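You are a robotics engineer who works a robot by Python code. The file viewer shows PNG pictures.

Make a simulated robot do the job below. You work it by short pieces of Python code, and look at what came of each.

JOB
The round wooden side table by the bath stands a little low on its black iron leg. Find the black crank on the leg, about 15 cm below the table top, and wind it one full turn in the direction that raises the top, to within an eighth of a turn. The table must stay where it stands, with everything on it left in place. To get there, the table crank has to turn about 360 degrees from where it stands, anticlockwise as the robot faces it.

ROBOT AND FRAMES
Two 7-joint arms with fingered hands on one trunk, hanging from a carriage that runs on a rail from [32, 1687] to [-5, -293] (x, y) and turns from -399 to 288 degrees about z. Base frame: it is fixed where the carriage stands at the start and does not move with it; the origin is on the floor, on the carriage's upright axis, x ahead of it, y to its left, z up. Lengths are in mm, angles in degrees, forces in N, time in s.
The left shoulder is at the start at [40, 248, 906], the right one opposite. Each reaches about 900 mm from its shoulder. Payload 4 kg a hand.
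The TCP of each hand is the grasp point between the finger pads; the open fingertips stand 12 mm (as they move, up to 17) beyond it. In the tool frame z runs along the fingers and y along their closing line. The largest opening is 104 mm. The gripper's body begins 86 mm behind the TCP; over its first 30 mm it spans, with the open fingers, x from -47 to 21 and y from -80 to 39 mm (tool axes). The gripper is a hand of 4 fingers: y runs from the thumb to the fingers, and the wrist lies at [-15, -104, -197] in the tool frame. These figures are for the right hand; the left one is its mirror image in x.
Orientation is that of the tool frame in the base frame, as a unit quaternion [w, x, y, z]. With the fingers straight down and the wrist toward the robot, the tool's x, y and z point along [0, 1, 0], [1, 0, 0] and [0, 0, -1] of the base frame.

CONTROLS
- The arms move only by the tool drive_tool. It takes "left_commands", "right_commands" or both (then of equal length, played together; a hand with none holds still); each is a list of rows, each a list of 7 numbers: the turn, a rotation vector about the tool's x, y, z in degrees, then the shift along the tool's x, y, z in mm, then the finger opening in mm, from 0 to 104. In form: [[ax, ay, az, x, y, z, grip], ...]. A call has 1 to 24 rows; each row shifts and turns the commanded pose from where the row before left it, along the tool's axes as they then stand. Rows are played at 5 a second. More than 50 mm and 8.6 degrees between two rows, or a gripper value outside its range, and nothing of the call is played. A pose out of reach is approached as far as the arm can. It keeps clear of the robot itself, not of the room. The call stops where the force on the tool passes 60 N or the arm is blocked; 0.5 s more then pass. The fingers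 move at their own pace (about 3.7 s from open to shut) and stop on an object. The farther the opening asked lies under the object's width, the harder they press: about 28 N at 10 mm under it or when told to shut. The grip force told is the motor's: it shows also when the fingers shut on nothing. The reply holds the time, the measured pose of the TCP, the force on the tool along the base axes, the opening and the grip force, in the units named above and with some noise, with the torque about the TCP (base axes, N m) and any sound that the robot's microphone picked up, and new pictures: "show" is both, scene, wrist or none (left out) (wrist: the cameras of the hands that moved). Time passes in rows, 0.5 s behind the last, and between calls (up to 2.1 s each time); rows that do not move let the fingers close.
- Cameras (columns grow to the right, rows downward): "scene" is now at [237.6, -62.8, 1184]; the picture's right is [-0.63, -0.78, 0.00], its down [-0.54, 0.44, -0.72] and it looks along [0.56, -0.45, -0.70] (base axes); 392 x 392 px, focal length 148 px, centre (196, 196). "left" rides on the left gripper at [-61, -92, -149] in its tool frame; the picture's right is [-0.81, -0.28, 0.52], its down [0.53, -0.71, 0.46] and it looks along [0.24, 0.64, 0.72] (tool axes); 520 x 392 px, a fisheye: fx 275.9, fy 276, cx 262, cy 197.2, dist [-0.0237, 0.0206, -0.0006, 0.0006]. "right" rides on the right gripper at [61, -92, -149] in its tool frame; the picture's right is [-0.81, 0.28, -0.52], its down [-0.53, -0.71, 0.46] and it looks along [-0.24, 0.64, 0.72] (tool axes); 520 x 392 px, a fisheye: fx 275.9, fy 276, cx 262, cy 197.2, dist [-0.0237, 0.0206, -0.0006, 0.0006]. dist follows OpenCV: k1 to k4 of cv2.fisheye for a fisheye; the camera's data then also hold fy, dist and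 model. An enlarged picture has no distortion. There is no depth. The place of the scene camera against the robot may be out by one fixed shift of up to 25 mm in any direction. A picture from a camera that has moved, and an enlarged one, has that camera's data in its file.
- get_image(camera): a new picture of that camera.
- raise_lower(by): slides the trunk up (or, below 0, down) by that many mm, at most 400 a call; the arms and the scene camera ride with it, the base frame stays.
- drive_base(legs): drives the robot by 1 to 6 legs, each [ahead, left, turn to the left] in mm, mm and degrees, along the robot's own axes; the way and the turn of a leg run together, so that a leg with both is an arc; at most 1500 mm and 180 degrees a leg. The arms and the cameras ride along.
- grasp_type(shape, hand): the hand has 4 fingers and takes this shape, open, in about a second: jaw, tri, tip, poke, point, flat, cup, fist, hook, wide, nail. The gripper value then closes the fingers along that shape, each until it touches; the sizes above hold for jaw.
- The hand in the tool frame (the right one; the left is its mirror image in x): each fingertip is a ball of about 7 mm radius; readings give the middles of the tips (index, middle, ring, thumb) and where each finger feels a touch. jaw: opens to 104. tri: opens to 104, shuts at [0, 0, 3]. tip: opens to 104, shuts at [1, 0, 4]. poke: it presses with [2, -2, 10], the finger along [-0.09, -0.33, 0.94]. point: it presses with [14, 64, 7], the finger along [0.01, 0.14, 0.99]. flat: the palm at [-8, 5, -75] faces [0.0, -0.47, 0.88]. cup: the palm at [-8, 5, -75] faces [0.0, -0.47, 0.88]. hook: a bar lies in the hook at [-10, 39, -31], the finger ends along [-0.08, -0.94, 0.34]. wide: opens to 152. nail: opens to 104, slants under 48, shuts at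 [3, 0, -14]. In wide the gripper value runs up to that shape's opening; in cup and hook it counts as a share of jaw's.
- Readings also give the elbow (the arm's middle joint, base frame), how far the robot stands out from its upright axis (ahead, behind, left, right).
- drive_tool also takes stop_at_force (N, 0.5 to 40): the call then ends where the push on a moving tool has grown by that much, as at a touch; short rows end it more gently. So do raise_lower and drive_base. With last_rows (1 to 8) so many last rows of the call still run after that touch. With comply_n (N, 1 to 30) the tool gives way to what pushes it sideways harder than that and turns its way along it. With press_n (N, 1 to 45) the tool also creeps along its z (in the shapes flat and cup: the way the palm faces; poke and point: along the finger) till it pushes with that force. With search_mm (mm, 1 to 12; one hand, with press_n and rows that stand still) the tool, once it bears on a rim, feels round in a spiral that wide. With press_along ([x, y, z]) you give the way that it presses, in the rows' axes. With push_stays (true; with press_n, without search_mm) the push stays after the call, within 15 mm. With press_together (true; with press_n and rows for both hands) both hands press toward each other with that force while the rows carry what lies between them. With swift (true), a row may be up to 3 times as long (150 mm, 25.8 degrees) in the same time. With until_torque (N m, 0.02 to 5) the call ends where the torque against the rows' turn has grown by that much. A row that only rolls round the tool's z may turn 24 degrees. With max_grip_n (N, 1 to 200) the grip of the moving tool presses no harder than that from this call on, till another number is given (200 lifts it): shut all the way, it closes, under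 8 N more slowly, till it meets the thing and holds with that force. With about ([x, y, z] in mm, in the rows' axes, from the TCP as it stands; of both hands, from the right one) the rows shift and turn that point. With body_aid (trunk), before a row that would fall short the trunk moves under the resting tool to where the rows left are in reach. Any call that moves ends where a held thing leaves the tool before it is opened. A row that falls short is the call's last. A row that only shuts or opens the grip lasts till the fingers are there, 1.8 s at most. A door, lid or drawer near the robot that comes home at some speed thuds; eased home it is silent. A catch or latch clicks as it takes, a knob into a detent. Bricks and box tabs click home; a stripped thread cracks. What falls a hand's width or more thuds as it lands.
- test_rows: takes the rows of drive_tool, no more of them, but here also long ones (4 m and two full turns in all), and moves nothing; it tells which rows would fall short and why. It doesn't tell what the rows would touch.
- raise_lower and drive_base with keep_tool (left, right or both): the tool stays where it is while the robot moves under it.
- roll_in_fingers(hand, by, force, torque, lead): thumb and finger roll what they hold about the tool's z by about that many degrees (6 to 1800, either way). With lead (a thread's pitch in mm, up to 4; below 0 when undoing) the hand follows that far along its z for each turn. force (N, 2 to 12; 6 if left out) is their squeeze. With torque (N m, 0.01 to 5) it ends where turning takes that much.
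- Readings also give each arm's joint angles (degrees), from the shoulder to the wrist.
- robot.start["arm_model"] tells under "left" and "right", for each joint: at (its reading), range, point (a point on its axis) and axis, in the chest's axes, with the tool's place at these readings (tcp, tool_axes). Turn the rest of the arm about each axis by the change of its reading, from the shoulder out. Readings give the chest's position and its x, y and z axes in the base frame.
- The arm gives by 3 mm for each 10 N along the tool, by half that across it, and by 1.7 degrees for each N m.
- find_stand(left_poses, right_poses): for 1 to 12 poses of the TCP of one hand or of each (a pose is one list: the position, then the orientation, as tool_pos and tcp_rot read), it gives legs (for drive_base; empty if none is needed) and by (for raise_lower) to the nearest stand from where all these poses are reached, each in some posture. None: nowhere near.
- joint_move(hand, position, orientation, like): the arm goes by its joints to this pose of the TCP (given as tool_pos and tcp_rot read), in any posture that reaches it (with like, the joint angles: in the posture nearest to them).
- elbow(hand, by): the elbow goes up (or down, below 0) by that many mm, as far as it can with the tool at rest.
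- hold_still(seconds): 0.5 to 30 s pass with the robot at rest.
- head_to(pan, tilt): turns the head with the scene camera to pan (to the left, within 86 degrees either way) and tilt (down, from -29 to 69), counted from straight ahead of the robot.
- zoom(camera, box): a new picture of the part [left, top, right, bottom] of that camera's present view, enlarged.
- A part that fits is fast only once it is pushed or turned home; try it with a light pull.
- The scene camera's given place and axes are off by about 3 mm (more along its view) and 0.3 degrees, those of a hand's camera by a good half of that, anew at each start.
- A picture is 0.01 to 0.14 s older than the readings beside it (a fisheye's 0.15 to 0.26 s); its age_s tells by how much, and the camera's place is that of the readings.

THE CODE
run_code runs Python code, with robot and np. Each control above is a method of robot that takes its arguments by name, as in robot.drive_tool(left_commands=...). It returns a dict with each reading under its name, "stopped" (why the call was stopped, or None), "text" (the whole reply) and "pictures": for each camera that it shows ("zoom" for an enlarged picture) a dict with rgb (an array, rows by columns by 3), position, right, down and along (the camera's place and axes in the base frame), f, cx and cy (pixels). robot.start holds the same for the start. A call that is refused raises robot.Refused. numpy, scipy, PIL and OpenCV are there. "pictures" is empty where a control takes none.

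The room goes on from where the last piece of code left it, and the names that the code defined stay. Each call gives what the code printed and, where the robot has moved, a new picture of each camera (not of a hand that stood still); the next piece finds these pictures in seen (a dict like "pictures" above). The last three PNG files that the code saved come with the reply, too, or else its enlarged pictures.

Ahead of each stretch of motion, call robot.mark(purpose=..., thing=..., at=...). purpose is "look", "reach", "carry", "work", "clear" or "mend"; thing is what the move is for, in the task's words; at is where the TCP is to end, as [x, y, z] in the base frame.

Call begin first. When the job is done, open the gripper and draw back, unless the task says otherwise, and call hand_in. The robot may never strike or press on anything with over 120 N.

Request:
begin()

```text
The code runs in /workdir/runs/start0.
clock: 0.0
left_tool_pos: [458.7, -8.9, 519.8]
left_tcp_rot: [0.001, 0.707, 0.708, -0.001]
left_contact_force: [0.4, -0.9, 0.8]
left_moment: [0.02, 0.0, -0.01]
left_width: 103.7
left_finger_force: 0.1
left_shape: jaw
left_fingertips: [[-7.2, 58.3, 3.6], [10.8, 59.4, 3.2], [28.0, 59.9, -0.5], [0.1, -58.5, 1.7]]
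left_joint angles: [14.9, 6.4, -46.6, 109.6, -11.7, -89.7, 45.8]
left_elbow: [143.1, 261.4, 599.9]
right_tool_pos: [404.0, -404.1, 483.7]
right_tcp_rot: [0.001, 0.707, 0.708, -0.001]
right_contact_force: [-0.5, -0.4, 0.2]
right_moment: [-0.01, -0.02, 0.0]
right_width: 103.6
right_finger_force: 0.2
right_shape: jaw
right_fingertips: [[6.0, 58.1, 3.7], [-11.3, 58.9, 3.9], [-27.7, 58.4, 0.6], [0.2, -58.9, 1.7]]
right_joint angles: [-31.7, 49.3, 11.5, 121.7, 34.9, -52.7, 21.2]
right_elbow: [-44.5, -497.9, 715.8]
trunk travel left (down, up): [-28.0, 735.0]
robot x, y, heading: [5.3, 2.7, -0.3]
stands out: [535.0, 110.0, 336.0, 577.0]
chest position: [-1.4, -0.3, 906.2]
chest axes: [[1.0, 0.0, 0.0], [0.0, 1.0, 0.0], [0.0, 0.0, 1.0]]
head pan, tilt: [-39.0, 44.3]
at 0 s; pictures: scene, right, left
```

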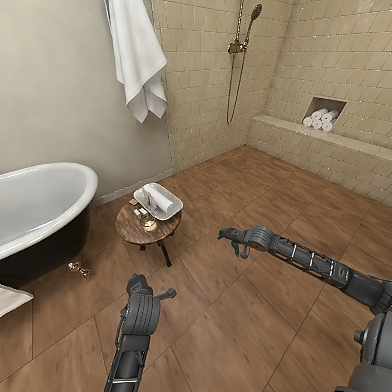

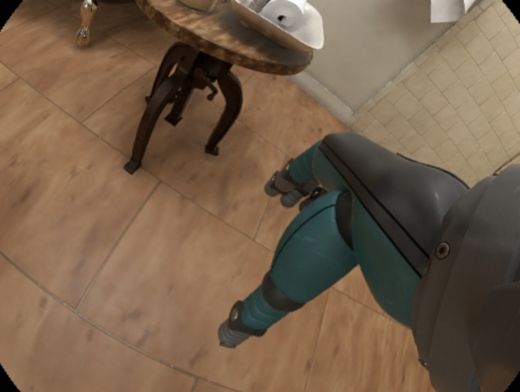

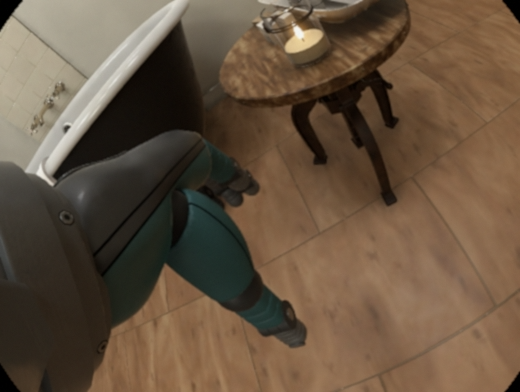

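```python
from PIL import Image
import json
print(robot.start.keys())
for k,p in robot.start['pictures'].items():
    print(k,{a:b for a,b in p.items() if a!='rgb'})
print(robot.start['arm_model'])
z1=robot.zoom(camera='right',box=[140,30,260,150])
z2=robot.zoom(camera='left',box=[290,60,410,180])
z3=robot.zoom(camera='scene',box=[105,175,205,275])
for z in (z1,z2,z3):
    p=z['pictures']['zoom'];print({a:b for a,b in p.items() if a!='rgb'},p['rgb'].shape)
```

```text
dict_keys(['stopped', 'text', 'clock', 'left_tool_pos', 'left_tcp_rot', 'left_contact_force', 'left_moment', 'left_width', 'left_finger_force', 'left_shape', 'left_fingertips', 'left_joint angles', 'left_elbow', 'right_tool_pos', 'right_tcp_rot', 'right_contact_force', 'right_moment', 'right_width', 'right_finger_force', 'right_shape', 'right_fingertips', 'right_joint angles', 'right_elbow', 'trunk travel left (down, up)', 'robot x, y, heading', 'stands out', 'chest position', 'chest axes', 'head pan, tilt', 'pictures', 'arm_model'])
scene {'position': array([ 237.6,  -62.8, 1184. ]), 'right': array([-0.6291, -0.7774,  0.    ]), 'down': array([-0.5427,  0.4391, -0.716 ]), 'along': array([ 0.5566, -0.4504, -0.6981]), 'f': 147.7, 'cx': 196.0, 'cy': 196.0, 'age_s': 0.118}
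right {'position': array([ 311.5, -343.1,  634.4]), 'right': array([ 0.2763, -0.8104,  0.5167]), 'down': array([-0.7133, -0.5332, -0.4548]), 'along': array([ 0.644 , -0.243 , -0.7253]), 'f': 275.9, 'cx': 262.0, 'cy': 197.2, 'fy': 276.0, 'dist': array([-0.0237,  0.0206, -0.0006,  0.0006]), 'model': 'fisheye', 'age_s': 0.207}
left {'position': array([369.1, -69.4, 670.4]), 'right': array([-0.2764, -0.8096, -0.5178]), 'down': array([-0.7131,  0.534 , -0.4543]), 'along': array([ 0.6443,  0.2436, -0.7249]), 'f': 275.9, 'cx': 262.0, 'cy': 197.2, 'fy': 276.0, 'dist': array([-0.0237,  0.0206, -0.0006,  0.0006]), 'model': 'fisheye', 'age_s': 0.197}
{'left': {'at': [14.86, 6.44, -46.6, 109.61, -11.66, -89.67, 45.85], 'range': [[-66.0, 170.0], [-23.0, 147.0], [-147.0, 147.0], [2.0, 144.0], [-164.0, 164.0], [-115.0, 115.0], [-172.0, 172.0]], 'point': [[40.0, 176.5, 0.0], [40.0, 248.3, 0.0], [64.8, 259.2, -93.5], [143.7, 262.5, -308.6], [221.2, 177.5, -288.9], [354.9, 5.9, -189.9], [388.0, 5.9, -233.8]], 'axis': [[0.0, -1.0, 0.0], [0.9665, 0.0, 0.2565], [-0.2549, -0.1122, 0.9604], [-0.6825, -0.6827, -0.2608], [-0.5597, 0.7178, -0.4142], [-0.5735, -0.6963, -0.4317], [-0.6014, 0.0001, 0.7989]], 'slides': [False, False, False, False, False, False, False], 'tcp': [459.3, -9.1, -387.2], 'tool_axes': [[0.0004, 1.0, 0.0002], [1.0, -0.0004, -0.0005], [-0.0005, 0.0002, -1.0]]}, 'right': {'at': [-31.69, 49.34, 11.46, 121.72, 34.9, -52.72, 21.24], 'range': [[-66.0, 170.0], [-23.0, 147.0], [-147.0, 147.0], [2.0, 144.0], [-164.0, 164.0], [-115.0, 115.0], [-172.0, 172.0]], 'point': [[40.0, -176.5, 0.0], [40.0, -248.3, 0.0], [6.7, -322.1, -54.0], [-43.0, -498.4, -191.8], [70.4, -487.9, -216.8], [299.1, -418.9, -225.7], [332.2, -418.9, -269.6]], 'axis': [[0.0, -1.0, 0.0], [-0.8509, 0.0, 0.5253], [-0.3423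, -0.7585, -0.5545], [0.2215, -0.6386, 0.737], [0.9567, 0.2887, -0.0374], [0.2897, -0.9319, 0.2183], [0.6019, 0.0, -0.7986]], 'slides': [False, False, False, False, False, False, False], 'tcp': [403.6, -403.9, -422.9], 'tool_axes': [[-0.0005, 1.0, -0.0004], [1.0, 0.0005, 0.0001], [0.0001, -0.0004, -1.0]]}}
{'position': array([ 311.5, -343.1,  634.4]), 'right': array([ 0.2763, -0.8104,  0.5167]), 'down': array([-0.7133, -0.5332, -0.4548]), 'along': array([ 0.644 , -0.243 , -0.7253]), 'f': 884.6, 'cx': 508.5, 'cy': 672.6, 'age_s': 0.207} (520, 520, 3)
{'position': array([369.1, -69.4, 670.4]), 'right': array([-0.2764, -0.8096, -0.5178]), 'down': array([-0.7131,  0.534 , -0.4543]), 'along': array([ 0.6443,  0.2436, -0.7249]), 'f': 923.3, 'cx': -94.4, 'cy': 573.2, 'age_s': 0.197} (520, 520, 3)
{'position': array([ 237.6,  -62.8, 1184. ]), 'right': array([-0.6291, -0.7774,  0.    ]), 'down': array([-0.5427,  0.4391, -0.716 ]), 'along': array([ 0.5566, -0.4504, -0.6981]), 'f': 579.0, 'cx': 356.7, 'cy': 82.3, 'age_s': 0.118} (392, 392, 3)
at 0 s; pictures: 002_zoom.png, 003_zoom.png, 004_zoom.png
```

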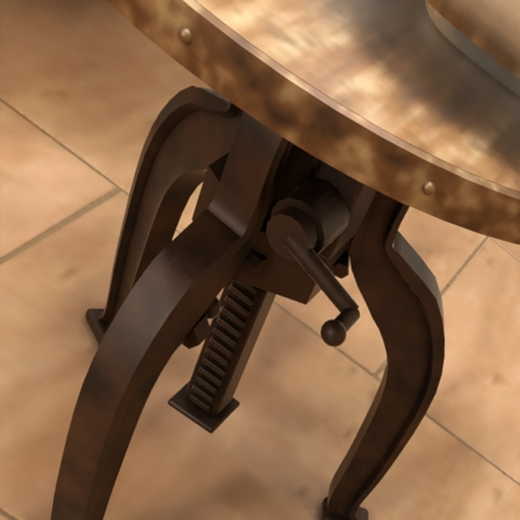

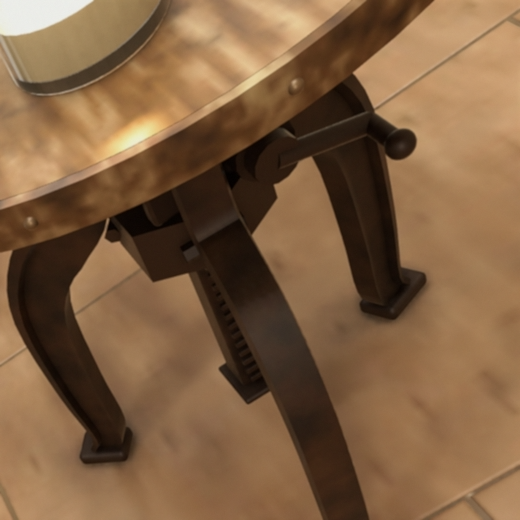

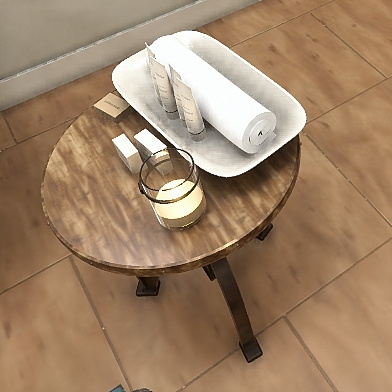

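```python
zr=robot.zoom(camera='right',box=[182,64,226,108])['pictures']['zoom']
zl=robot.zoom(camera='left',box=[346,65,398,117])['pictures']['zoom']
def boost(p,name,g=0.55,s=2):
    a=(np.clip(p['rgb']/255.,0,1)**g*255).astype(np.uint8)
    im=Image.fromarray(a); im=im.resize((im.width*s,im.height*s),Image.LANCZOS); im.save(name)
boost(zr,'zr.png');boost(zl,'zl.png')
for p in (zr,zl): print({a:b for a,b in p.items() if a!='rgb'},p['rgb'].shape)
```

```text
{'position': array([ 311.5, -343.1,  634.4]), 'right': array([ 0.2763, -0.8104,  0.5167]), 'down': array([-0.7133, -0.5332, -0.4548]), 'along': array([ 0.644 , -0.243 , -0.7253]), 'f': 1939.8, 'cx': 709.8, 'cy': 1115.7, 'age_s': 0.207} (520, 520, 3)
{'position': array([369.1, -69.4, 670.4]), 'right': array([-0.2764, -0.8096, -0.5178]), 'down': array([-0.7131,  0.534 , -0.4543]), 'along': array([ 0.6443,  0.2436, -0.7249]), 'f': 1929.6, 'cx': -627.3, 'cy': 1116.2, 'age_s': 0.197} (520, 520, 3)
at 0 s; pictures: zr.png, zl.png
```

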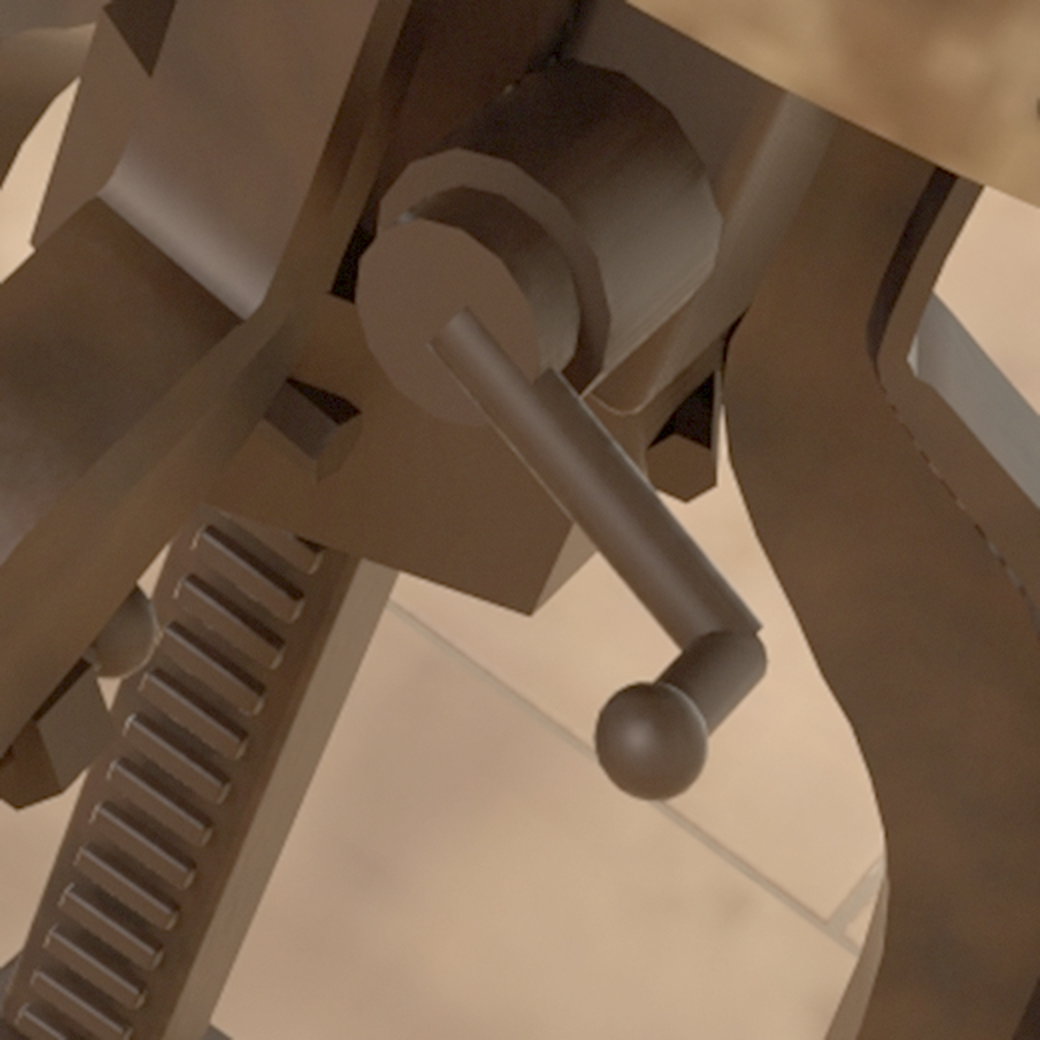

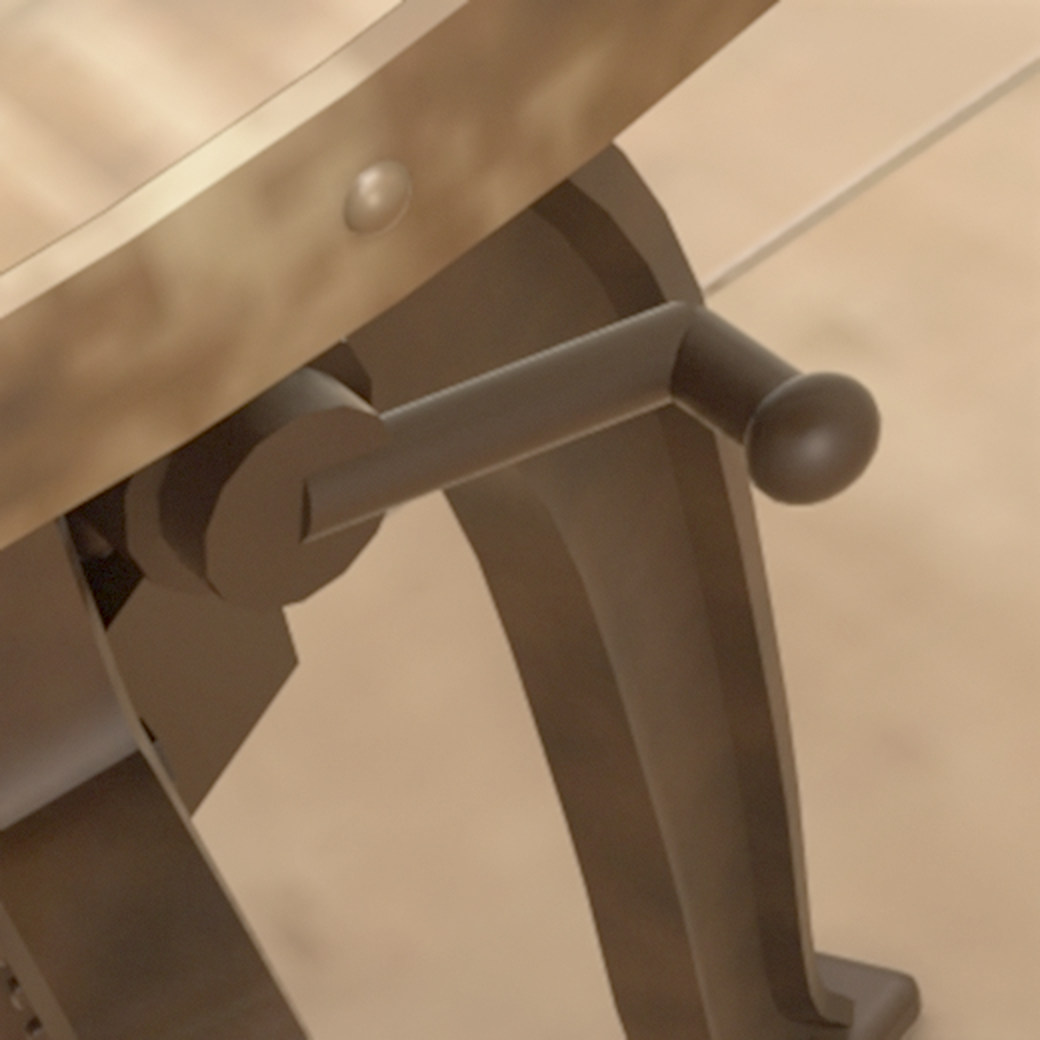

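```python
np.set_printoptions(precision=3,suppress=True)
def ray(p,u,v):
    d=p['right']*(u-p['cx'])/p['f']+p['down']*(v-p['cy'])/p['f']+p['along']
    return np.array(p['position'],float),d/np.linalg.norm(d)
def tri(*rs):
    A=np.zeros((3,3));b=np.zeros(3)
    for o,d in rs:
        M=np.eye(3)-np.outer(d,d);A+=M;b+=M@o
    x=np.linalg.solve(A,b)
    return x,[round(float(np.linalg.norm(np.cross(x-o,d))),1) for o,d in rs]
def proj(p,x):
    v=np.array(x)-p['position'];z=v@p['along']
    return np.array([p['cx']+p['f']*(v@p['right'])/z,p['cy']+p['f']*(v@p['down'])/z])
pts={'ball':((651,741),(813,438)),'hubface':((450,323),(297,507)),'elbow':((727,655),(703,352)),'armstart':((450,328),(307,510))}
P={}
for k,(a,b) in pts.items():
    P[k],e=tri(ray(zr,a[0]/2,a[1]/2),ray(zl,b[0]/2,b[1]/2));print(k,P[k],e)
print('ball dia',110/2/zr['f']*((P['ball']-zr['position'])@zr['along']))
pr,pl,ps=[z['pictures']['zoom'] for z in (z1,z2,z3)]
def onz(r,z):
    o,d=r;return o+d*(z-o[2])/d[2]
print('foot R',tri(ray(pl,393,295),ray(ps,264,232)))
print('foot L',tri(ray(pl,106,447),ray(ps,148,287)))
print('foot near',onz(ray(ps,251,351),5))
print('rack end',tri(ray(pr,211,433),ray(pl,248,403)))
print('rivet',tri(ray(pr,186,35),ray(pl,295,86)))
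```

```text
ball [ 764.669 -278.943  291.991] [0.3, 0.3]
hubface [ 791.324 -228.303  308.06 ] [0.5, 0.5]
elbow [ 787.642 -279.404  293.797] [0.0, 0.0]
armstart [ 789.863 -228.822  308.192] [0.3, 0.3]
ball dia 14.874214897174967
foot R (array([ 954.753, -354.971,  -38.678]), [2.3, 2.3])
foot L (array([1008.821,  -78.244,  -56.657]), [4.1, 4.1])
foot near [ 717.714 -182.608    5.   ]
rack end (array([ 924.967, -197.859,  -11.014]), [4.2, 4.2])
rivet (array([ 669.25 , -195.445,  436.478]), [0.3, 0.3])
at 0 s; pictures: none, as the robot has not moved
```

```python
R2=robot.zoom(camera='right',box=[100,0,320,200])['pictures']['zoom']
L2=robot.zoom(camera='left',box=[210,0,430,220])['pictures']['zoom']
boost(R2,'r2.png',0.7);boost(L2,'l2.png',0.7)
for p in (R2,L2): print({a:b for a,b in p.items() if a!='rgb'},p['rgb'].shape)
```

```text
{'position': array([ 311.5, -343.1,  634.4]), 'right': array([ 0.276, -0.81 ,  0.517]), 'down': array([-0.713, -0.533, -0.455]), 'along': array([ 0.644, -0.243, -0.725]), 'f': 467.0, 'cx': 397.0, 'cy': 498.8, 'age_s': 0.207} (520, 520, 3)
{'position': array([369.1, -69.4, 670.4]), 'right': array([-0.276, -0.81 , -0.518]), 'down': array([-0.713,  0.534, -0.454]), 'along': array([ 0.644,  0.244, -0.725]), 'f': 454.0, 'cx': 110.1, 'cy': 476.3, 'age_s': 0.197} (520, 520, 3)
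at 0 s; pictures: r2.png, l2.png
```

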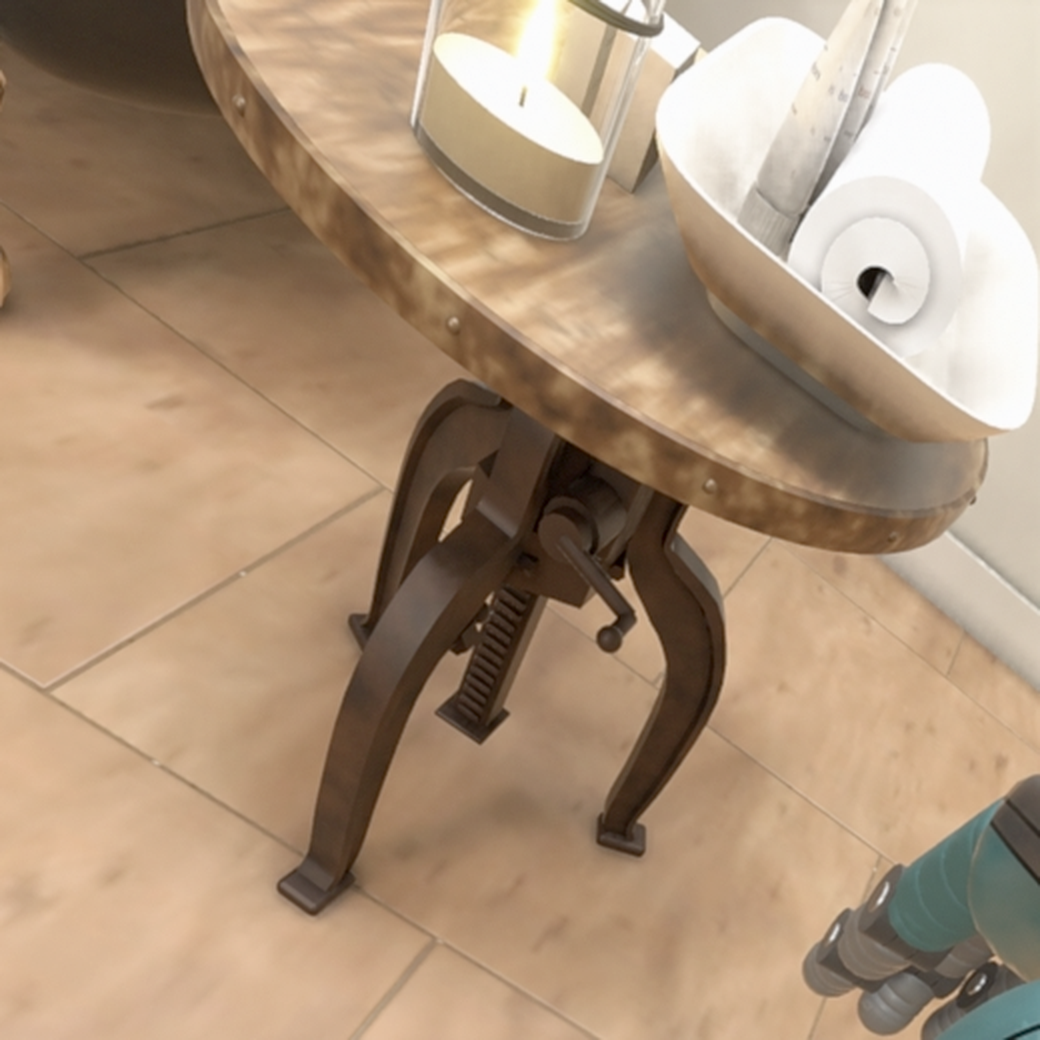

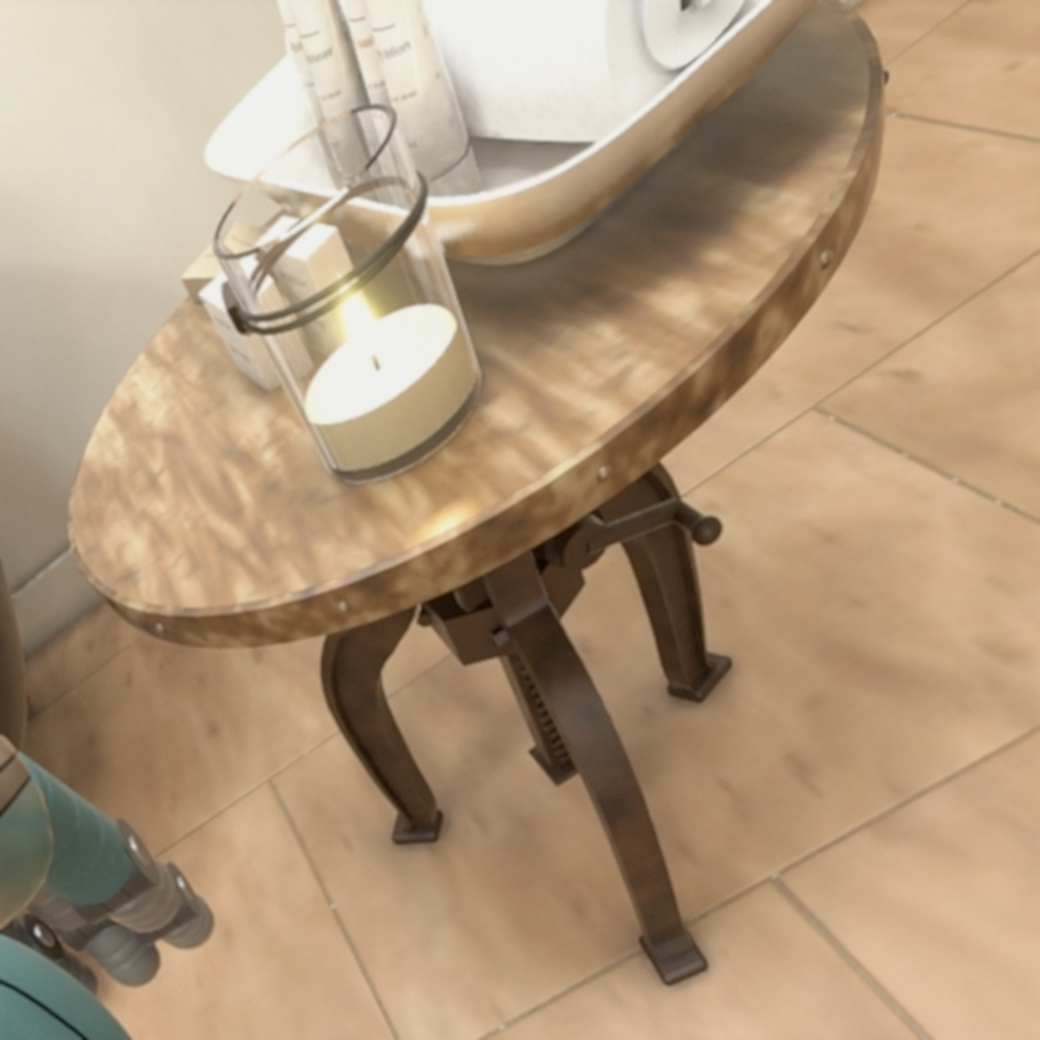

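```python
def T(a,b,A=None,B=None):
    A=A or R2;B=B or L2
    return tri(ray(A,a[0]/2,a[1]/2),ray(B,b[0]/2,b[1]/2))
for k,(a,b) in {'riv0':((239,103),(344,606)),'riv1':((454,324),(603,472)),'riv2':((710,486),(826,260)),'riv3':((893,540),(886,78)),
 'footN_l':((278,885),(667,980)),'footN_r':((313,910),(707,964)),'footR_c':((598,838),(670,692)),'footR_d':((641,853),(698,700)),
 'kink_l':((476,509),(507,628)),'kink_r':((512,540),(550,605)),'wick':((522,105),(377,369)),'tile':((437,941),(776,877)),'boxcorner':((581,606),(584,584))}.items():
    print(k,*T(a,b))
# near leg edges
def curve_match(ca,cb,A,B):
    cb=np.array(cb,float);s=np.linspace(0,len(cb)-1,400)
    C=np.c_[np.interp(s,range(len(cb)),cb[:,0]),np.interp(s,range(len(cb)),cb[:,1])]
    for a in ca:
        res=[T(a,b,A,B) for b in C];i=np.argmin([r[1][0] for r in res]);print(a,C[i],res[i])
curve_match([(512,540),(470,577),(432,630),(393,690),(366,750),(348,810),(337,870)],[(550,605),(580,660),(610,720),(637,780),(660,850),(683,925)],R2,L2)
```

```text
riv0 [696.423 -95.568 437.761] [0.8, 0.8]
riv1 [ 669.39  -195.582  436.791] [0.4, 0.4]
riv2 [ 693.61  -296.931  436.526] [0.1, 0.1]
riv3 [ 765.667 -373.181  435.794] [0.2, 0.2]
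footN_l [ 698.8   -163.334   -4.834] [1.1, 1.1]
footN_r [ 694.551 -192.182   -4.001] [0.4, 0.4]
footR_c [ 959.458 -327.996  -46.735] [7.6, 7.6]
footR_d [ 995.16  -366.495  -94.296] [11.5, 11.5]
kink_l [ 802.029 -177.614  282.559] [0.5, 0.5]
kink_r [ 796.929 -202.887  283.244] [0.1, 0.1]
wick [ 766.437 -159.56   473.442] [0.2, 0.2]
tile [ 733.18  -271.386  -14.132] [0.3, 0.3]
boxcorner [ 847.208 -242.255  236.606] [0.5, 0.5]
(512, 540) [550. 605.] (array([ 796.929, -202.887,  283.244]), [0.1, 0.1])
(470, 577) [577.068 654.624] (array([ 765.118, -197.944,  269.354]), [0.0, 0.0])
(432, 630) [605.639 711.278] (array([ 741.824, -195.286,  241.62 ]), [0.1, 0.1])
(393, 690) [634.158 773.684] (array([ 720.159, -192.346,  205.915]), [0.1, 0.1])
(366, 750) [653.602 830.526] (array([ 711.648, -190.268,  157.58 ]), [0.1, 0.1])
(348, 810) [669.454 880.827] (array([ 710.811, -190.093,   97.719]), [0.0, 0.0])
(337, 870) [683. 925.] (array([ 716.846, -192.143,   23.23 ]), [0.7, 0.7])
at 0 s; pictures: none, as the robot has not moved
```

```python
R3=robot.zoom(camera='right',box=[145,55,225,135])['pictures']['zoom']
L3=robot.zoom(camera='left',box=[320,72,400,152])['pictures']['zoom']
boost(R3,'r3.png',0.5);boost(L3,'l3.png',0.5)
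S3=robot.zoom(camera='scene',box=[145,232,185,272])['pictures']['zoom']
boost(S3,'s3.png',0.6)
```

```text
at 0 s; pictures: r3.png, l3.png, s3.png
```

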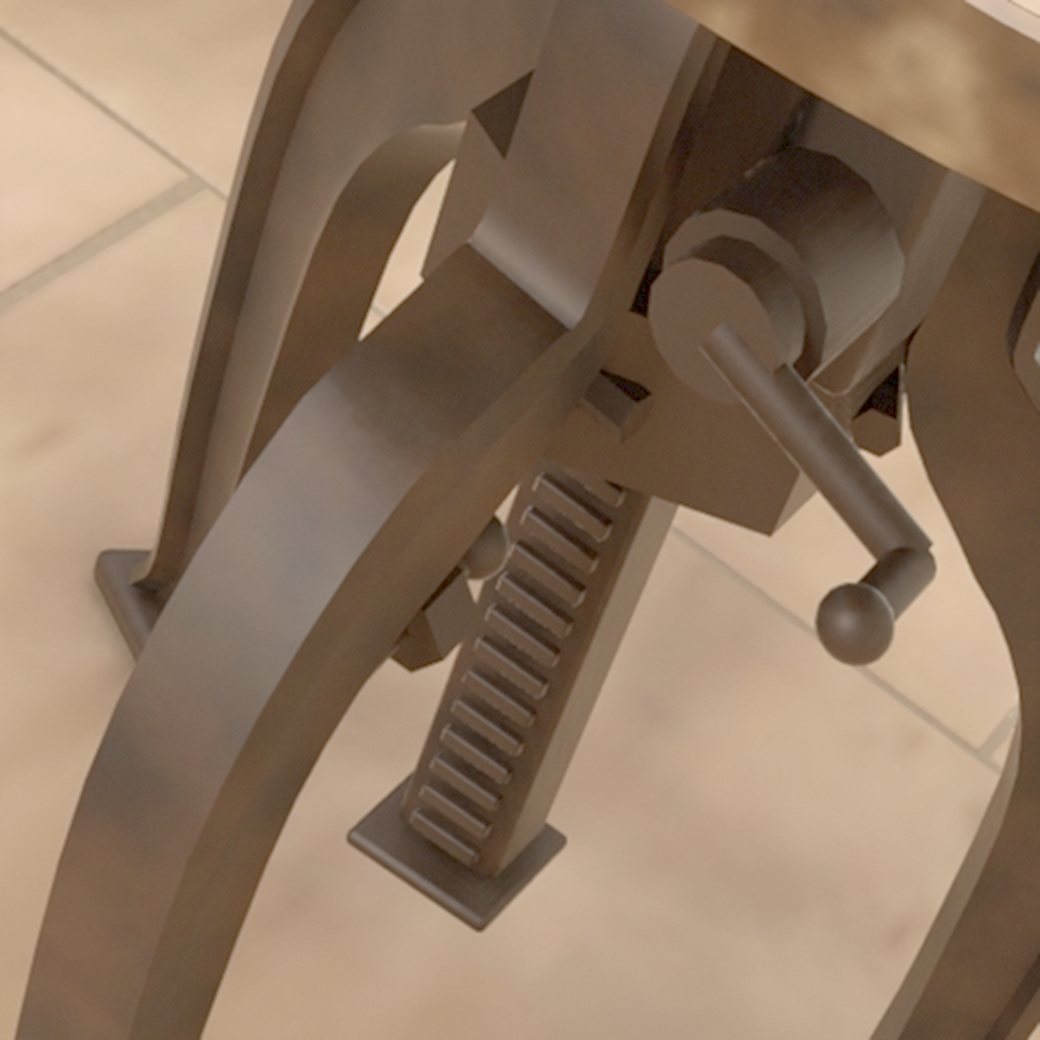

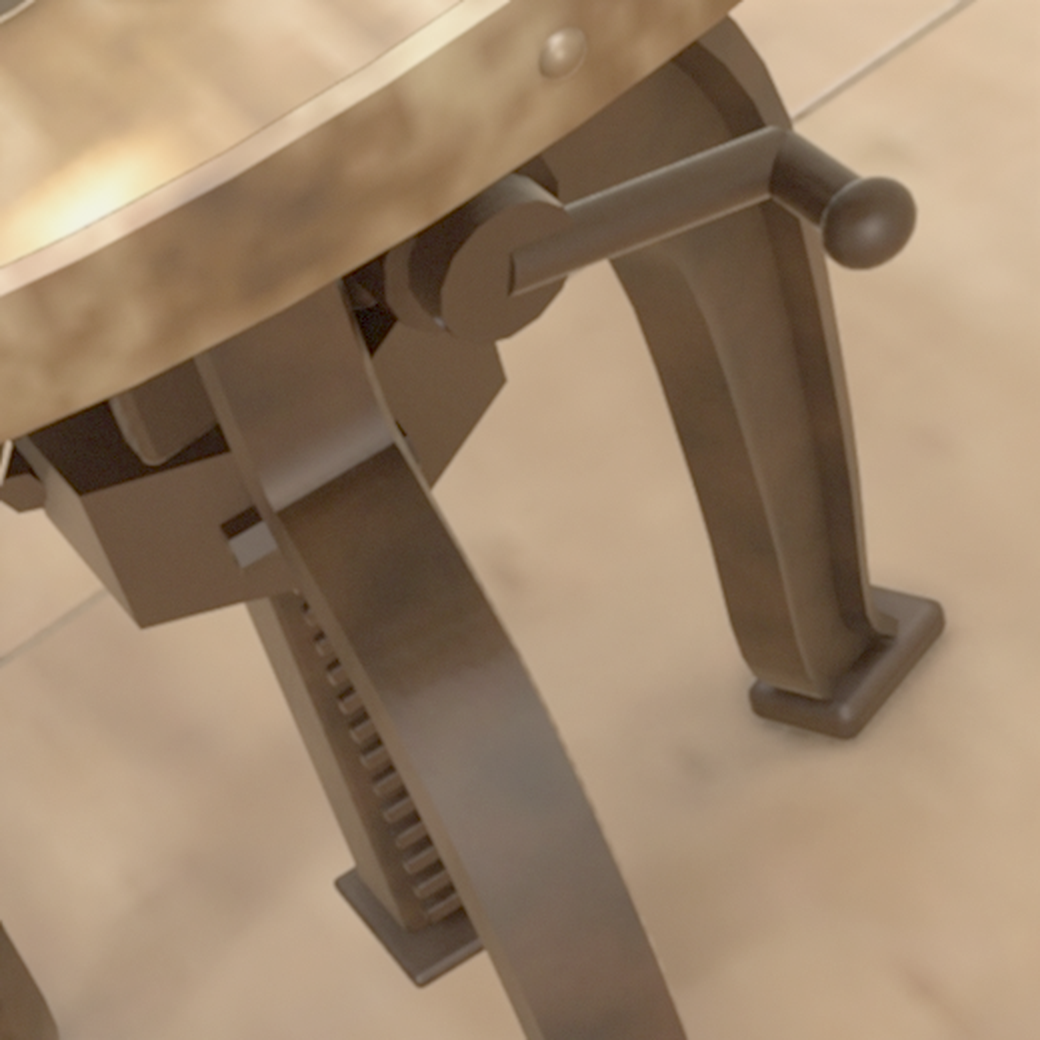

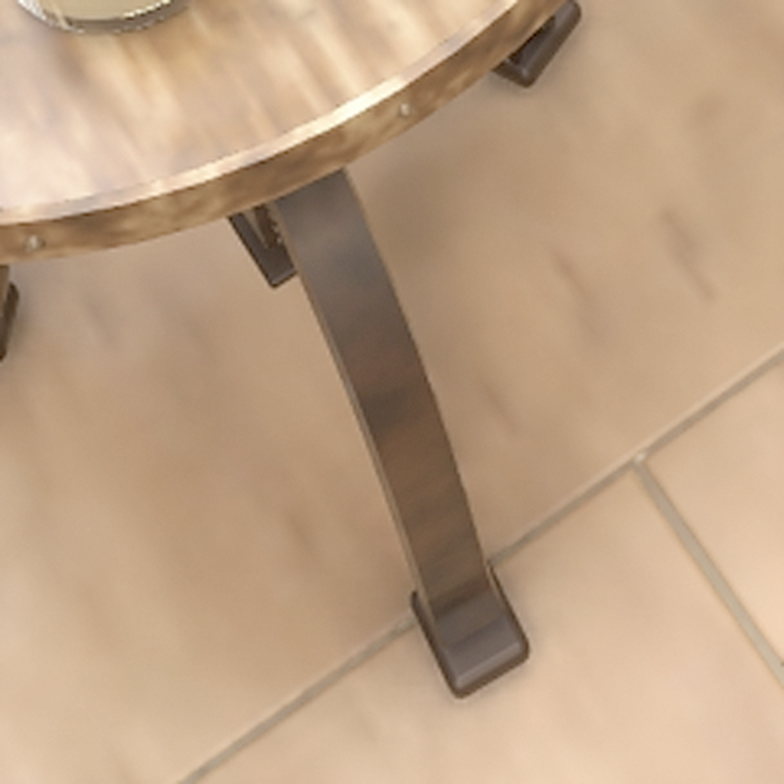

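```python
from scipy.optimize import least_squares
hr=[(420,219),(383,231),(362,262),(358,300),(368,345),(395,388),(430,415),(470,427),(540,345),(525,300),(500,260),(462,230)]
hl=[(345,405),(305,413),(262,443),(225,490),(206,540),(210,580),(235,606),(275,610),(315,596),(352,562),(382,515),(385,422)]
def onplane(r,c,n):
    o,d=r;return o+d*((c-o)@n)/(d@n)
def res(x):
    c=x[:3];n=np.array([np.cos(x[3]),np.sin(x[3]),0]);out=[]
    for cam,L in((zr,hr),(zl,hl)):
        for u,v in L: out.append(np.linalg.norm(onplane(ray(cam,u/2,v/2),c,n)-c)-x[4])
    return out
s=least_squares(res,[791,-228,308,-.1,14]);print(s.x,np.degrees(s.x[3]),np.std(s.fun))
for k,(a,b) in {'kink_l':((470,241),(277,511)),'kink_r':((570,329),(396,444)),'plate_l':((348,835),(420,986)),'box_r':((771,535),(507,380)),'box_l':((422,277),(142,628))}.items(): print(k,*T(a,b,R3,L3))
print('right edge')
curve_match([(570,329),(500,395),(440,452),(390,520),(330,600),(270,700),(215,800),(170,910)],[(396,444),(440,515),(490,600),(535,690),(580,780),(620,875),(660,970),(688,1040)],R3,L3)
print('left edge')
curve_match([(470,241),(415,292),(357,345),(302,400),(238,487),(165,600),(110,720)],[(277,511),(325,600),(378,690),(425,790),(470,885),(510,975),(540,1040)],R3,L3)
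```

```text
[ 790.788 -228.283  307.801    0.01    13.164] 0.5661084598211445 0.40779014505634814
kink_l [ 799.76  -178.302  284.976] [0.1, 0.1]
kink_r [ 796.369 -202.142  284.67 ] [0.0, 0.0]
plate_l [ 846.271 -179.052   79.546] [0.0, 0.0]
box_r [ 845.804 -242.954  236.687] [0.2, 0.2]
box_l [ 848.168 -154.989  235.766] [0.5, 0.5]
right edge
(570, 329) [396. 444.] (array([ 796.369, -202.142,  284.67 ]), [0.0, 0.0])
(500, 395) [448.772 529.912] (array([ 776.794, -199.941,  276.742]), [0.0, 0.0])
(440, 452) [492.368 604.737] (array([ 760.959, -197.939,  269.56 ]), [0.0, 0.0])
(390, 520) [530.263 680.526] (array([ 750.491, -196.657,  257.515]), [0.0, 0.0])
(330, 600) [575.263 770.526] (array([ 737.721, -195.046,  243.367]), [0.0, 0.0])
(270, 700) [620. 875.] (array([ 727.562, -193.526,  221.983]), [0.0, 0.0])
(215, 800) [662.456 976.14 ] (array([ 718.611, -192.285,  199.024]), [0.0, 0.0])
(170, 910) [ 688. 1040.] (array([ 716.39 , -192.787,  172.159]), [4.1, 4.1])
left edge
(470, 241) [277.722 512.338] (array([ 799.582, -178.299,  284.931]), [0.0, 0.0])
(415, 292) [313.812 579.256] (array([ 785.588, -176.325,  277.904]), [0.0, 0.0])
(357, 345) [353.293 648.045] (array([ 770.457, -174.481,  271.3  ]), [0.0, 0.0])
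(302, 400) [390.722 717.068] (array([ 757.084, -172.71 ,  263.58 ]), [0.0, 0.0])
(238, 487) [435.489 812.143] (array([ 744.552, -170.684,  247.614]), [0.1, 0.1])
(165, 600) [490.451 931.015] (array([ 730.811, -168.547,  225.116]), [0.0, 0.0])
(110, 720) [ 540. 1040.] (array([ 722.406, -167.641,  197.503]), [0.1, 0.1])
at 0 s; pictures: none, as the robot has not moved
```

```python
from scipy.spatial.transform import Rotation as Ro
def q2R(q): return Ro.from_quat([q[1],q[2],q[3],q[0]]).as_matrix()
def R2q(R):
    q=Ro.from_matrix(R).as_quat();return [float(q[3]),float(q[0]),float(q[1]),float(q[2])]
fdir=np.array([0.01,0.14,0.99]);fdir/=np.linalg.norm(fdir)
tipc=np.array([14,64,7.])-7*fdir
def orient(roll,pitch=0,yaw=0):
    # finger along +x (pitched down / yawed left), wrist to the right and raised by roll
    ey=np.array([0,1,0.]);ey-=fdir*(ey@fdir);ey/=np.linalg.norm(ey);F=np.c_[np.cross(ey,fdir),ey,fdir]
    r=np.radians(roll);z=np.array([1,0,0.]);y=np.array([0,np.cos(r),-np.sin(r)])
    B=np.c_[np.cross(y,z),y,z]
    return Ro.from_euler('ZY',[yaw,pitch],degrees=True).as_matrix()@B@F.T
H=np.array([790.8,-228.3,307.8])
for roll,pitch in((0,0),(15,5),(20,10),(30,5),(30,10)):
    R=orient(roll,pitch);poses=[]
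    for a,r in((-30,53),(30,53),(90,53),(150,45),(200,25),(270,35),(330,45)):
        p=H+[0,-r*np.cos(np.radians(a)),r*np.sin(np.radians(a))]-R@tipc
        poses.append([float(v) for v in p]+R2q(R))
    print(roll,pitch,'wrist',H-R@tipc+R@[-15,-104,-197],robot.find_stand(right_poses=poses)['text'])
a=robot.zoom(camera='scene',box=[0,150,200,350])['pictures']['zoom'];boost(a,'a.png',0.9)
b=robot.zoom(camera='scene',box=[205,205,285,285])['pictures']['zoom'];boost(b,'b.png',0.7)
```

```text
0 0 wrist [ 572.007 -366.043  334.738] legs: None
by: None
15 5 wrist [ 578.215 -354.377  388.305] legs: None
by: None
20 10 wrist [ 587.908 -348.522  417.117] legs: [[-4.6, -243.2, 0.0], [0.0, 0.0, 60.0]]
by: 0.0
30 5 wrist [ 580.876 -334.12   418.719] legs: [[-4.2, -224.9, 0.0], [0.0, 0.0, 60.0]]
by: 0.0
30 10 wrist [ 591.342 -334.12   436.593] legs: [[-4.2, -224.9, 0.0], [0.0, 0.0, 60.0]]
by: 0.0
at 0 s; pictures: scene, a.png, b.png
```

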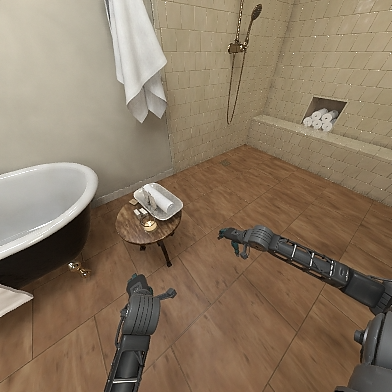

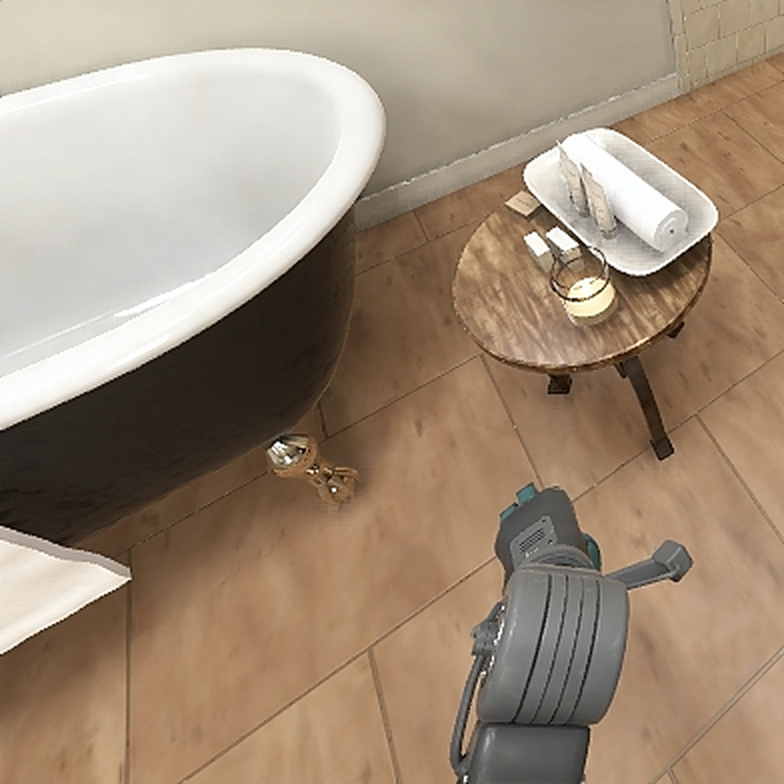

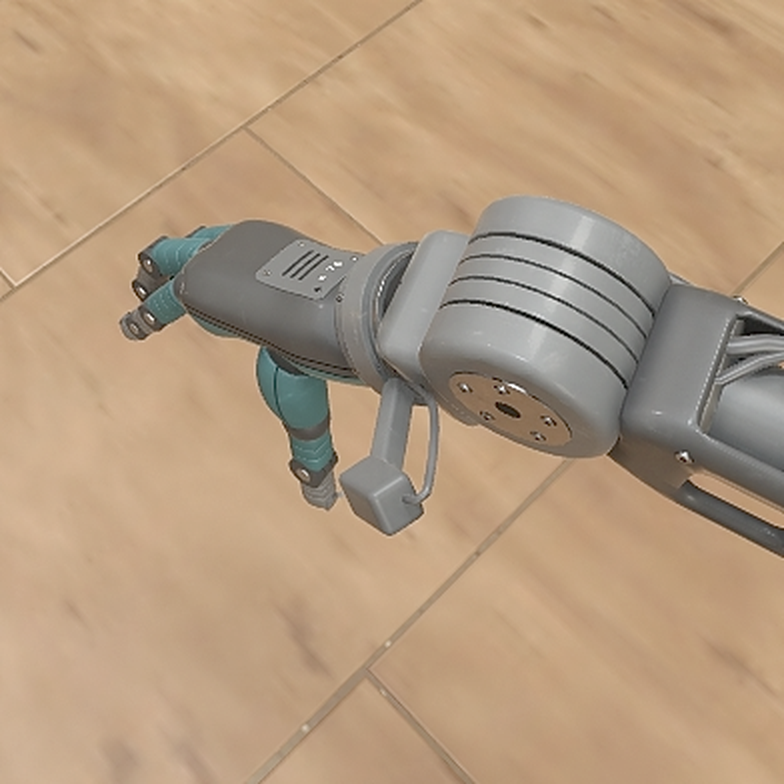

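```python
AM=robot.start['arm_model']['right']
def fk(q):
    R=np.eye(3);t=np.zeros(3);pts=[]
    for i in range(7):
        p=np.array(AM['point'][i]);pts.append(R@p+t)
        Ri=Ro.from_rotvec(np.radians(q[i]-AM['at'][i])*np.array(AM['axis'][i])).as_matrix()
        t=R@(p-Ri@p)+t;R=R@Ri
    return R@AM['tcp']+t,R@np.array(AM['tool_axes']).T,pts
lo,hi=np.array(AM['range']).T
def ik(p,R,chest,th,q0):
    C=Ro.from_euler('z',th,degrees=True).as_matrix();pl=C.T@(p-chest);Rl=C.T@R
    def f(q):
        a,b,_=fk(q);return np.r_[a-pl,300*Ro.from_matrix(b@Rl.T).as_rotvec(),0.01*(q-q0)]
    s=least_squares(f,np.clip(q0,lo+3.1,hi-3.1),bounds=(lo+3,hi-3));return s.x,np.linalg.norm(s.fun[:6])
keys=[(-35,45,15,5,-150),(-35,45,15,5,0),(30,42,5,2,0),(90,38,0,0,0),(150,28,8,3,0),(215,24,18,5,0),(270,35,22,7,0),(325,45,15,5,0)]
for th,y0 in((35,-150),(45,-150),(45,-200),(55,-150),(55,-200),(65,-200)):
    q=np.array(AM['at']);print(th,y0)
    for a,r,roll,pitch,dx in keys:
        R=orient(roll,pitch);p=H+[dx,-r*np.cos(np.radians(a)),r*np.sin(np.radians(a))]-R@tipc
        q,e=ik(p,R,np.array([-5,y0,880.]),th,q);print('  ',a,np.round(q),round(e,1))
```

```text
35 -150
   -35 [-21.  15.  13.  73. -11.  25. -73.] 0.0
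   -35 [  9.  25.   6.  36. -15.  33. -66.] 0.0
   30 [  4.  25.   8.  44. -11.  36. -61.] 0.0
   90 [  6.  22.   9.  45.  -9.  38. -62.] 0.0
   150 [  7.  20.   8.  47. -12.  29. -66.] 0.0
   215 [  8.  21.   5.  47. -16.  23. -70.] 0.0
   270 [  9.  23.   3.  43. -17.  22. -69.] 0.0
   325 [  9.  25.   6.  36. -14.  33. -66.] 0.0
45 -150
   -35 [-19.  56. -45.  75. -88. -58.  60.] 0.0
   -35 [   5.   51.  -52.   45. -102.  -46.   83.] 0.0
   30 [   1.   54.  -50.   51. -100.  -53.   88.] 0.0
   90 [  2.  52. -48.  53. -99. -56.  87.] 0.0
   150 [  4.  52. -48.  55. -96. -47.  76.] 0.0
   215 [  5.  52. -48.  55. -94. -40.  66.] 0.0
   270 [  6.  51. -50.  52. -95. -37.  67.] 0.0
   325 [   5.   51.  -53.   45. -101.  -46.   83.] 0.0
45 -200
   -35 [-15.  53. -44.  77. -86. -56.  53.] 0.0
   -35 [  7.  49. -51.  48. -99. -43.  75.] 0.0
   30 [  4.  52. -49.  54. -97. -50.  81.] 0.0
   90 [  6.  49. -48.  54. -98. -53.  81.] 0.0
   150 [  8.  48. -48.  56. -94. -45.  70.] 0.0
   215 [  8.  48. -47.  55. -91. -38.  59.] 0.0
   270 [  9.  48. -49.  52. -92. -35.  59.] 0.0
   325 [  8.  49. -52.  48. -98. -44.  75.] 0.0
55 -150
   -35 [-31.  57. -41.  75. -82. -68.  64.] 0.0
   -35 [-11.  55. -45.  48. -93. -53.  83.] 0.0
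   30 [-15.  58. -42.  54. -90. -61.  88.] 0.0
   90 [-14.  57. -41.  56. -90. -63.  87.] 0.0
   150 [-12.  57. -41.  59. -87. -55.  77.] 0.0
   215 [-11.  58. -42.  59. -85. -48.  68.] 0.0
   270 [-10.  57. -44.  56. -86. -45.  69.] 0.0
   325 [-11.  56. -46.  48. -92. -53.  83.] 0.0
55 -200
   -35 [-27.  55. -40.  78. -81. -65.  57.] 0.0
   -35 [ -8.  54. -43.  52. -90. -50.  75.] 0.0
   30 [-13.  57. -41.  58. -89. -58.  82.] 0.0
   90 [-10.  55. -40.  59. -90. -60.  81.] 0.0
   150 [ -8.  55. -40.  61. -86. -52.  70.] 0.0
   215 [ -7.  55. -41.  61. -82. -45.  60.] 0.0
   270 [ -6.  55. -42.  58. -83. -42.  61.] 0.0
   325 [ -8.  54. -44.  52. -89. -50.  75.] 0.0
65 -200
   -35 [-38.  55. -38.  78. -76. -74.  62.] 0.0
   -35 [-22.  56. -39.  53. -82. -58.  79.] 0.0
   30 [-27.  59. -37.  58. -80. -67.  85.] 0.0
   90 [-25.  58. -35.  60. -81. -69.  84.] 0.0
   150 [-23.  59. -36.  63. -77. -61.  74.] 0.0
   215 [-22.  59. -37.  63. -74. -54.  65.] 0.0
   270 [-21.  59. -38.  60. -75. -51.  65.] 0.0
   325 [-22.  56. -40.  53. -81. -58.  79.] 0.0
at 0 s; pictures: none, as the robot has not moved
```

```python
from scipy.spatial.transform import Slerp
def cur(r): return np.array(r['right_tool_pos'],float),q2R(r['right_tcp_rot'])
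def rows_from(p,R,poses,grip=104):
    rows=[]
    for p1,R1 in poses:
        rv=np.degrees(Ro.from_matrix(R.T@R1).as_rotvec());d=R.T@(p1-p)
        rows.append([float(v) for v in (*rv,*d,grip)]);p,R=p1,R1
    return rows
def line(p0,R0,p1,R1,n,ease=0.5):
    sl=Slerp([0,1],Ro.from_matrix([R0,R1]));out=[]
    for i in range(1,n+1):
        t=i/n;t=(1-ease)*t+ease*(3*t*t-2*t**3);t=min(t,1);out.append((p0+(p1-p0)*t,sl(t).as_matrix()))
    return out
Rpre=orient(15,5);ppre=np.array([630,-268,285.])-Rpre@tipc
TH,Y0=42,-160
C=Ro.from_euler('z',TH,degrees=True).as_matrix()
pb=C.T@(ppre-[-3,Y0,0]);Rb=C.T@Rpre
robot.mark(purpose='reach',thing='table crank',at=[float(v) for v in pb])
r=robot.grasp_type(shape='point',hand='right');print(r['text'])
p0,R0=cur(r)
print(pb,np.degrees(Ro.from_matrix(R0.T@Rb).magnitude()))
poses=line(p0,R0,pb,Rb,16);rows=rows_from(p0,R0,poses)
q=np.array(r['right_joint angles'])
for p,R in poses:
    q,e=ik(p,R,np.array([0,0,900.]),0,q);print(np.round(q),round(e,1))
print(robot.test_rows(right_commands=rows)['text'])
b=robot.zoom(camera='scene',box=[205,210,265,270])['pictures']['zoom'];boost(b,'b.png',0.7)
c=robot.zoom(camera='right',box=[220,110,400,290])['pictures']['zoom'];boost(c,'c.png',0.7)
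```

```text
clock: 1.6
left_tool_pos: [458.5, -8.9, 519.8]
left_tcp_rot: [0.001, 0.707, 0.708, -0.001]
left_contact_force: [-0.6, -0.7, 0.0]
left_moment: [0.04, -0.01, 0.0]
left_width: 103.7
left_finger_force: 0.1
left_shape: jaw
left_fingertips: [[-7.2, 58.3, 3.6], [10.8, 59.4, 3.2], [28.0, 59.9, -0.5], [0.1, -58.5, 1.7]]
left_joint angles: [14.9, 6.4, -46.6, 109.6, -11.7, -89.7, 45.8]
left_elbow: [143.1, 261.4, 599.9]
right_tool_pos: [403.9, -404.1, 483.8]
right_tcp_rot: [0.001, 0.707, 0.708, -0.001]
right_contact_force: [0.6, 0.1, 0.1]
right_moment: [0.04, 0.03, 0.0]
right_width: 0.0
right_finger_force: 0.1
right_shape: point
right_fingertips: [[13.7, 61.8, 1.8], [-10.5, -8.6, -51.1], [-25.4, -10.0, -59.3], [18.0, 34.3, -26.7]]
right_joint angles: [-31.7, 49.3, 11.5, 121.7, 34.9, -52.7, 21.2]
right_elbow: [-44.5, -497.9, 715.8]
trunk travel left (down, up): [-28.0, 735.0]
robot x, y, heading: [5.3, 2.7, -0.3]
stands out: [535.0, 110.0, 336.0, 577.0]
chest position: [-1.5, -0.3, 906.2]
chest axes: [[1.0, 0.0, -0.0001], [0.0, 1.0, 0.0], [0.0001, 0.0, 1.0]]
head pan, tilt: [-39.0, 44.3]
[ 355.476 -541.616  315.271] 100.66453406427178
[-33.  50.  11. 122.  32. -52.  20.] 0.0
[-33.  49.  10. 122.  27. -51.  19.] 0.0
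[-34.  49.   9. 122.  22. -49.  18.] 0.0
[-35.  48.   7. 121.  15. -47.  16.] 0.0
[-36.  47.   6. 120.   7. -44.  14.] 0.0
[-37.  45.   4. 118.  -2. -41.  13.] 0.0
[-38.  42.   3. 116. -11. -37.  11.] 0.0
[-38.  38.   3. 113. -21. -33.  10.] 0.0
[-38.  34.   3. 109. -33. -27.   9.] 0.0
[-37.  27.   6. 104. -46. -20.   9.] 0.0
[-35.  15.  13.  99. -60.  -7.   6.] 0.0
[-29.   1.  25.  93. -62.   9. -11.] 0.0
[-24.  -4.  33.  87. -60.  20. -26.] 0.0
[-20.  -6.  38.  81. -58.  28. -36.] 0.0
[-18.  -5.  42.  76. -56.  34. -45.] 0.0
[-16.  -5.  44.  72. -55.  39. -51.] 0.0
every row is in reach
right fingertips at the last pose, as now bent (base frame): [[398.0, -505.0, 284.0], [318.0, -505.0, 328.0], [315.0, -499.0, 344.0], [358.0, -502.0, 289.0]]
at 2 s; pictures: scene, right, b.png, c.png
```

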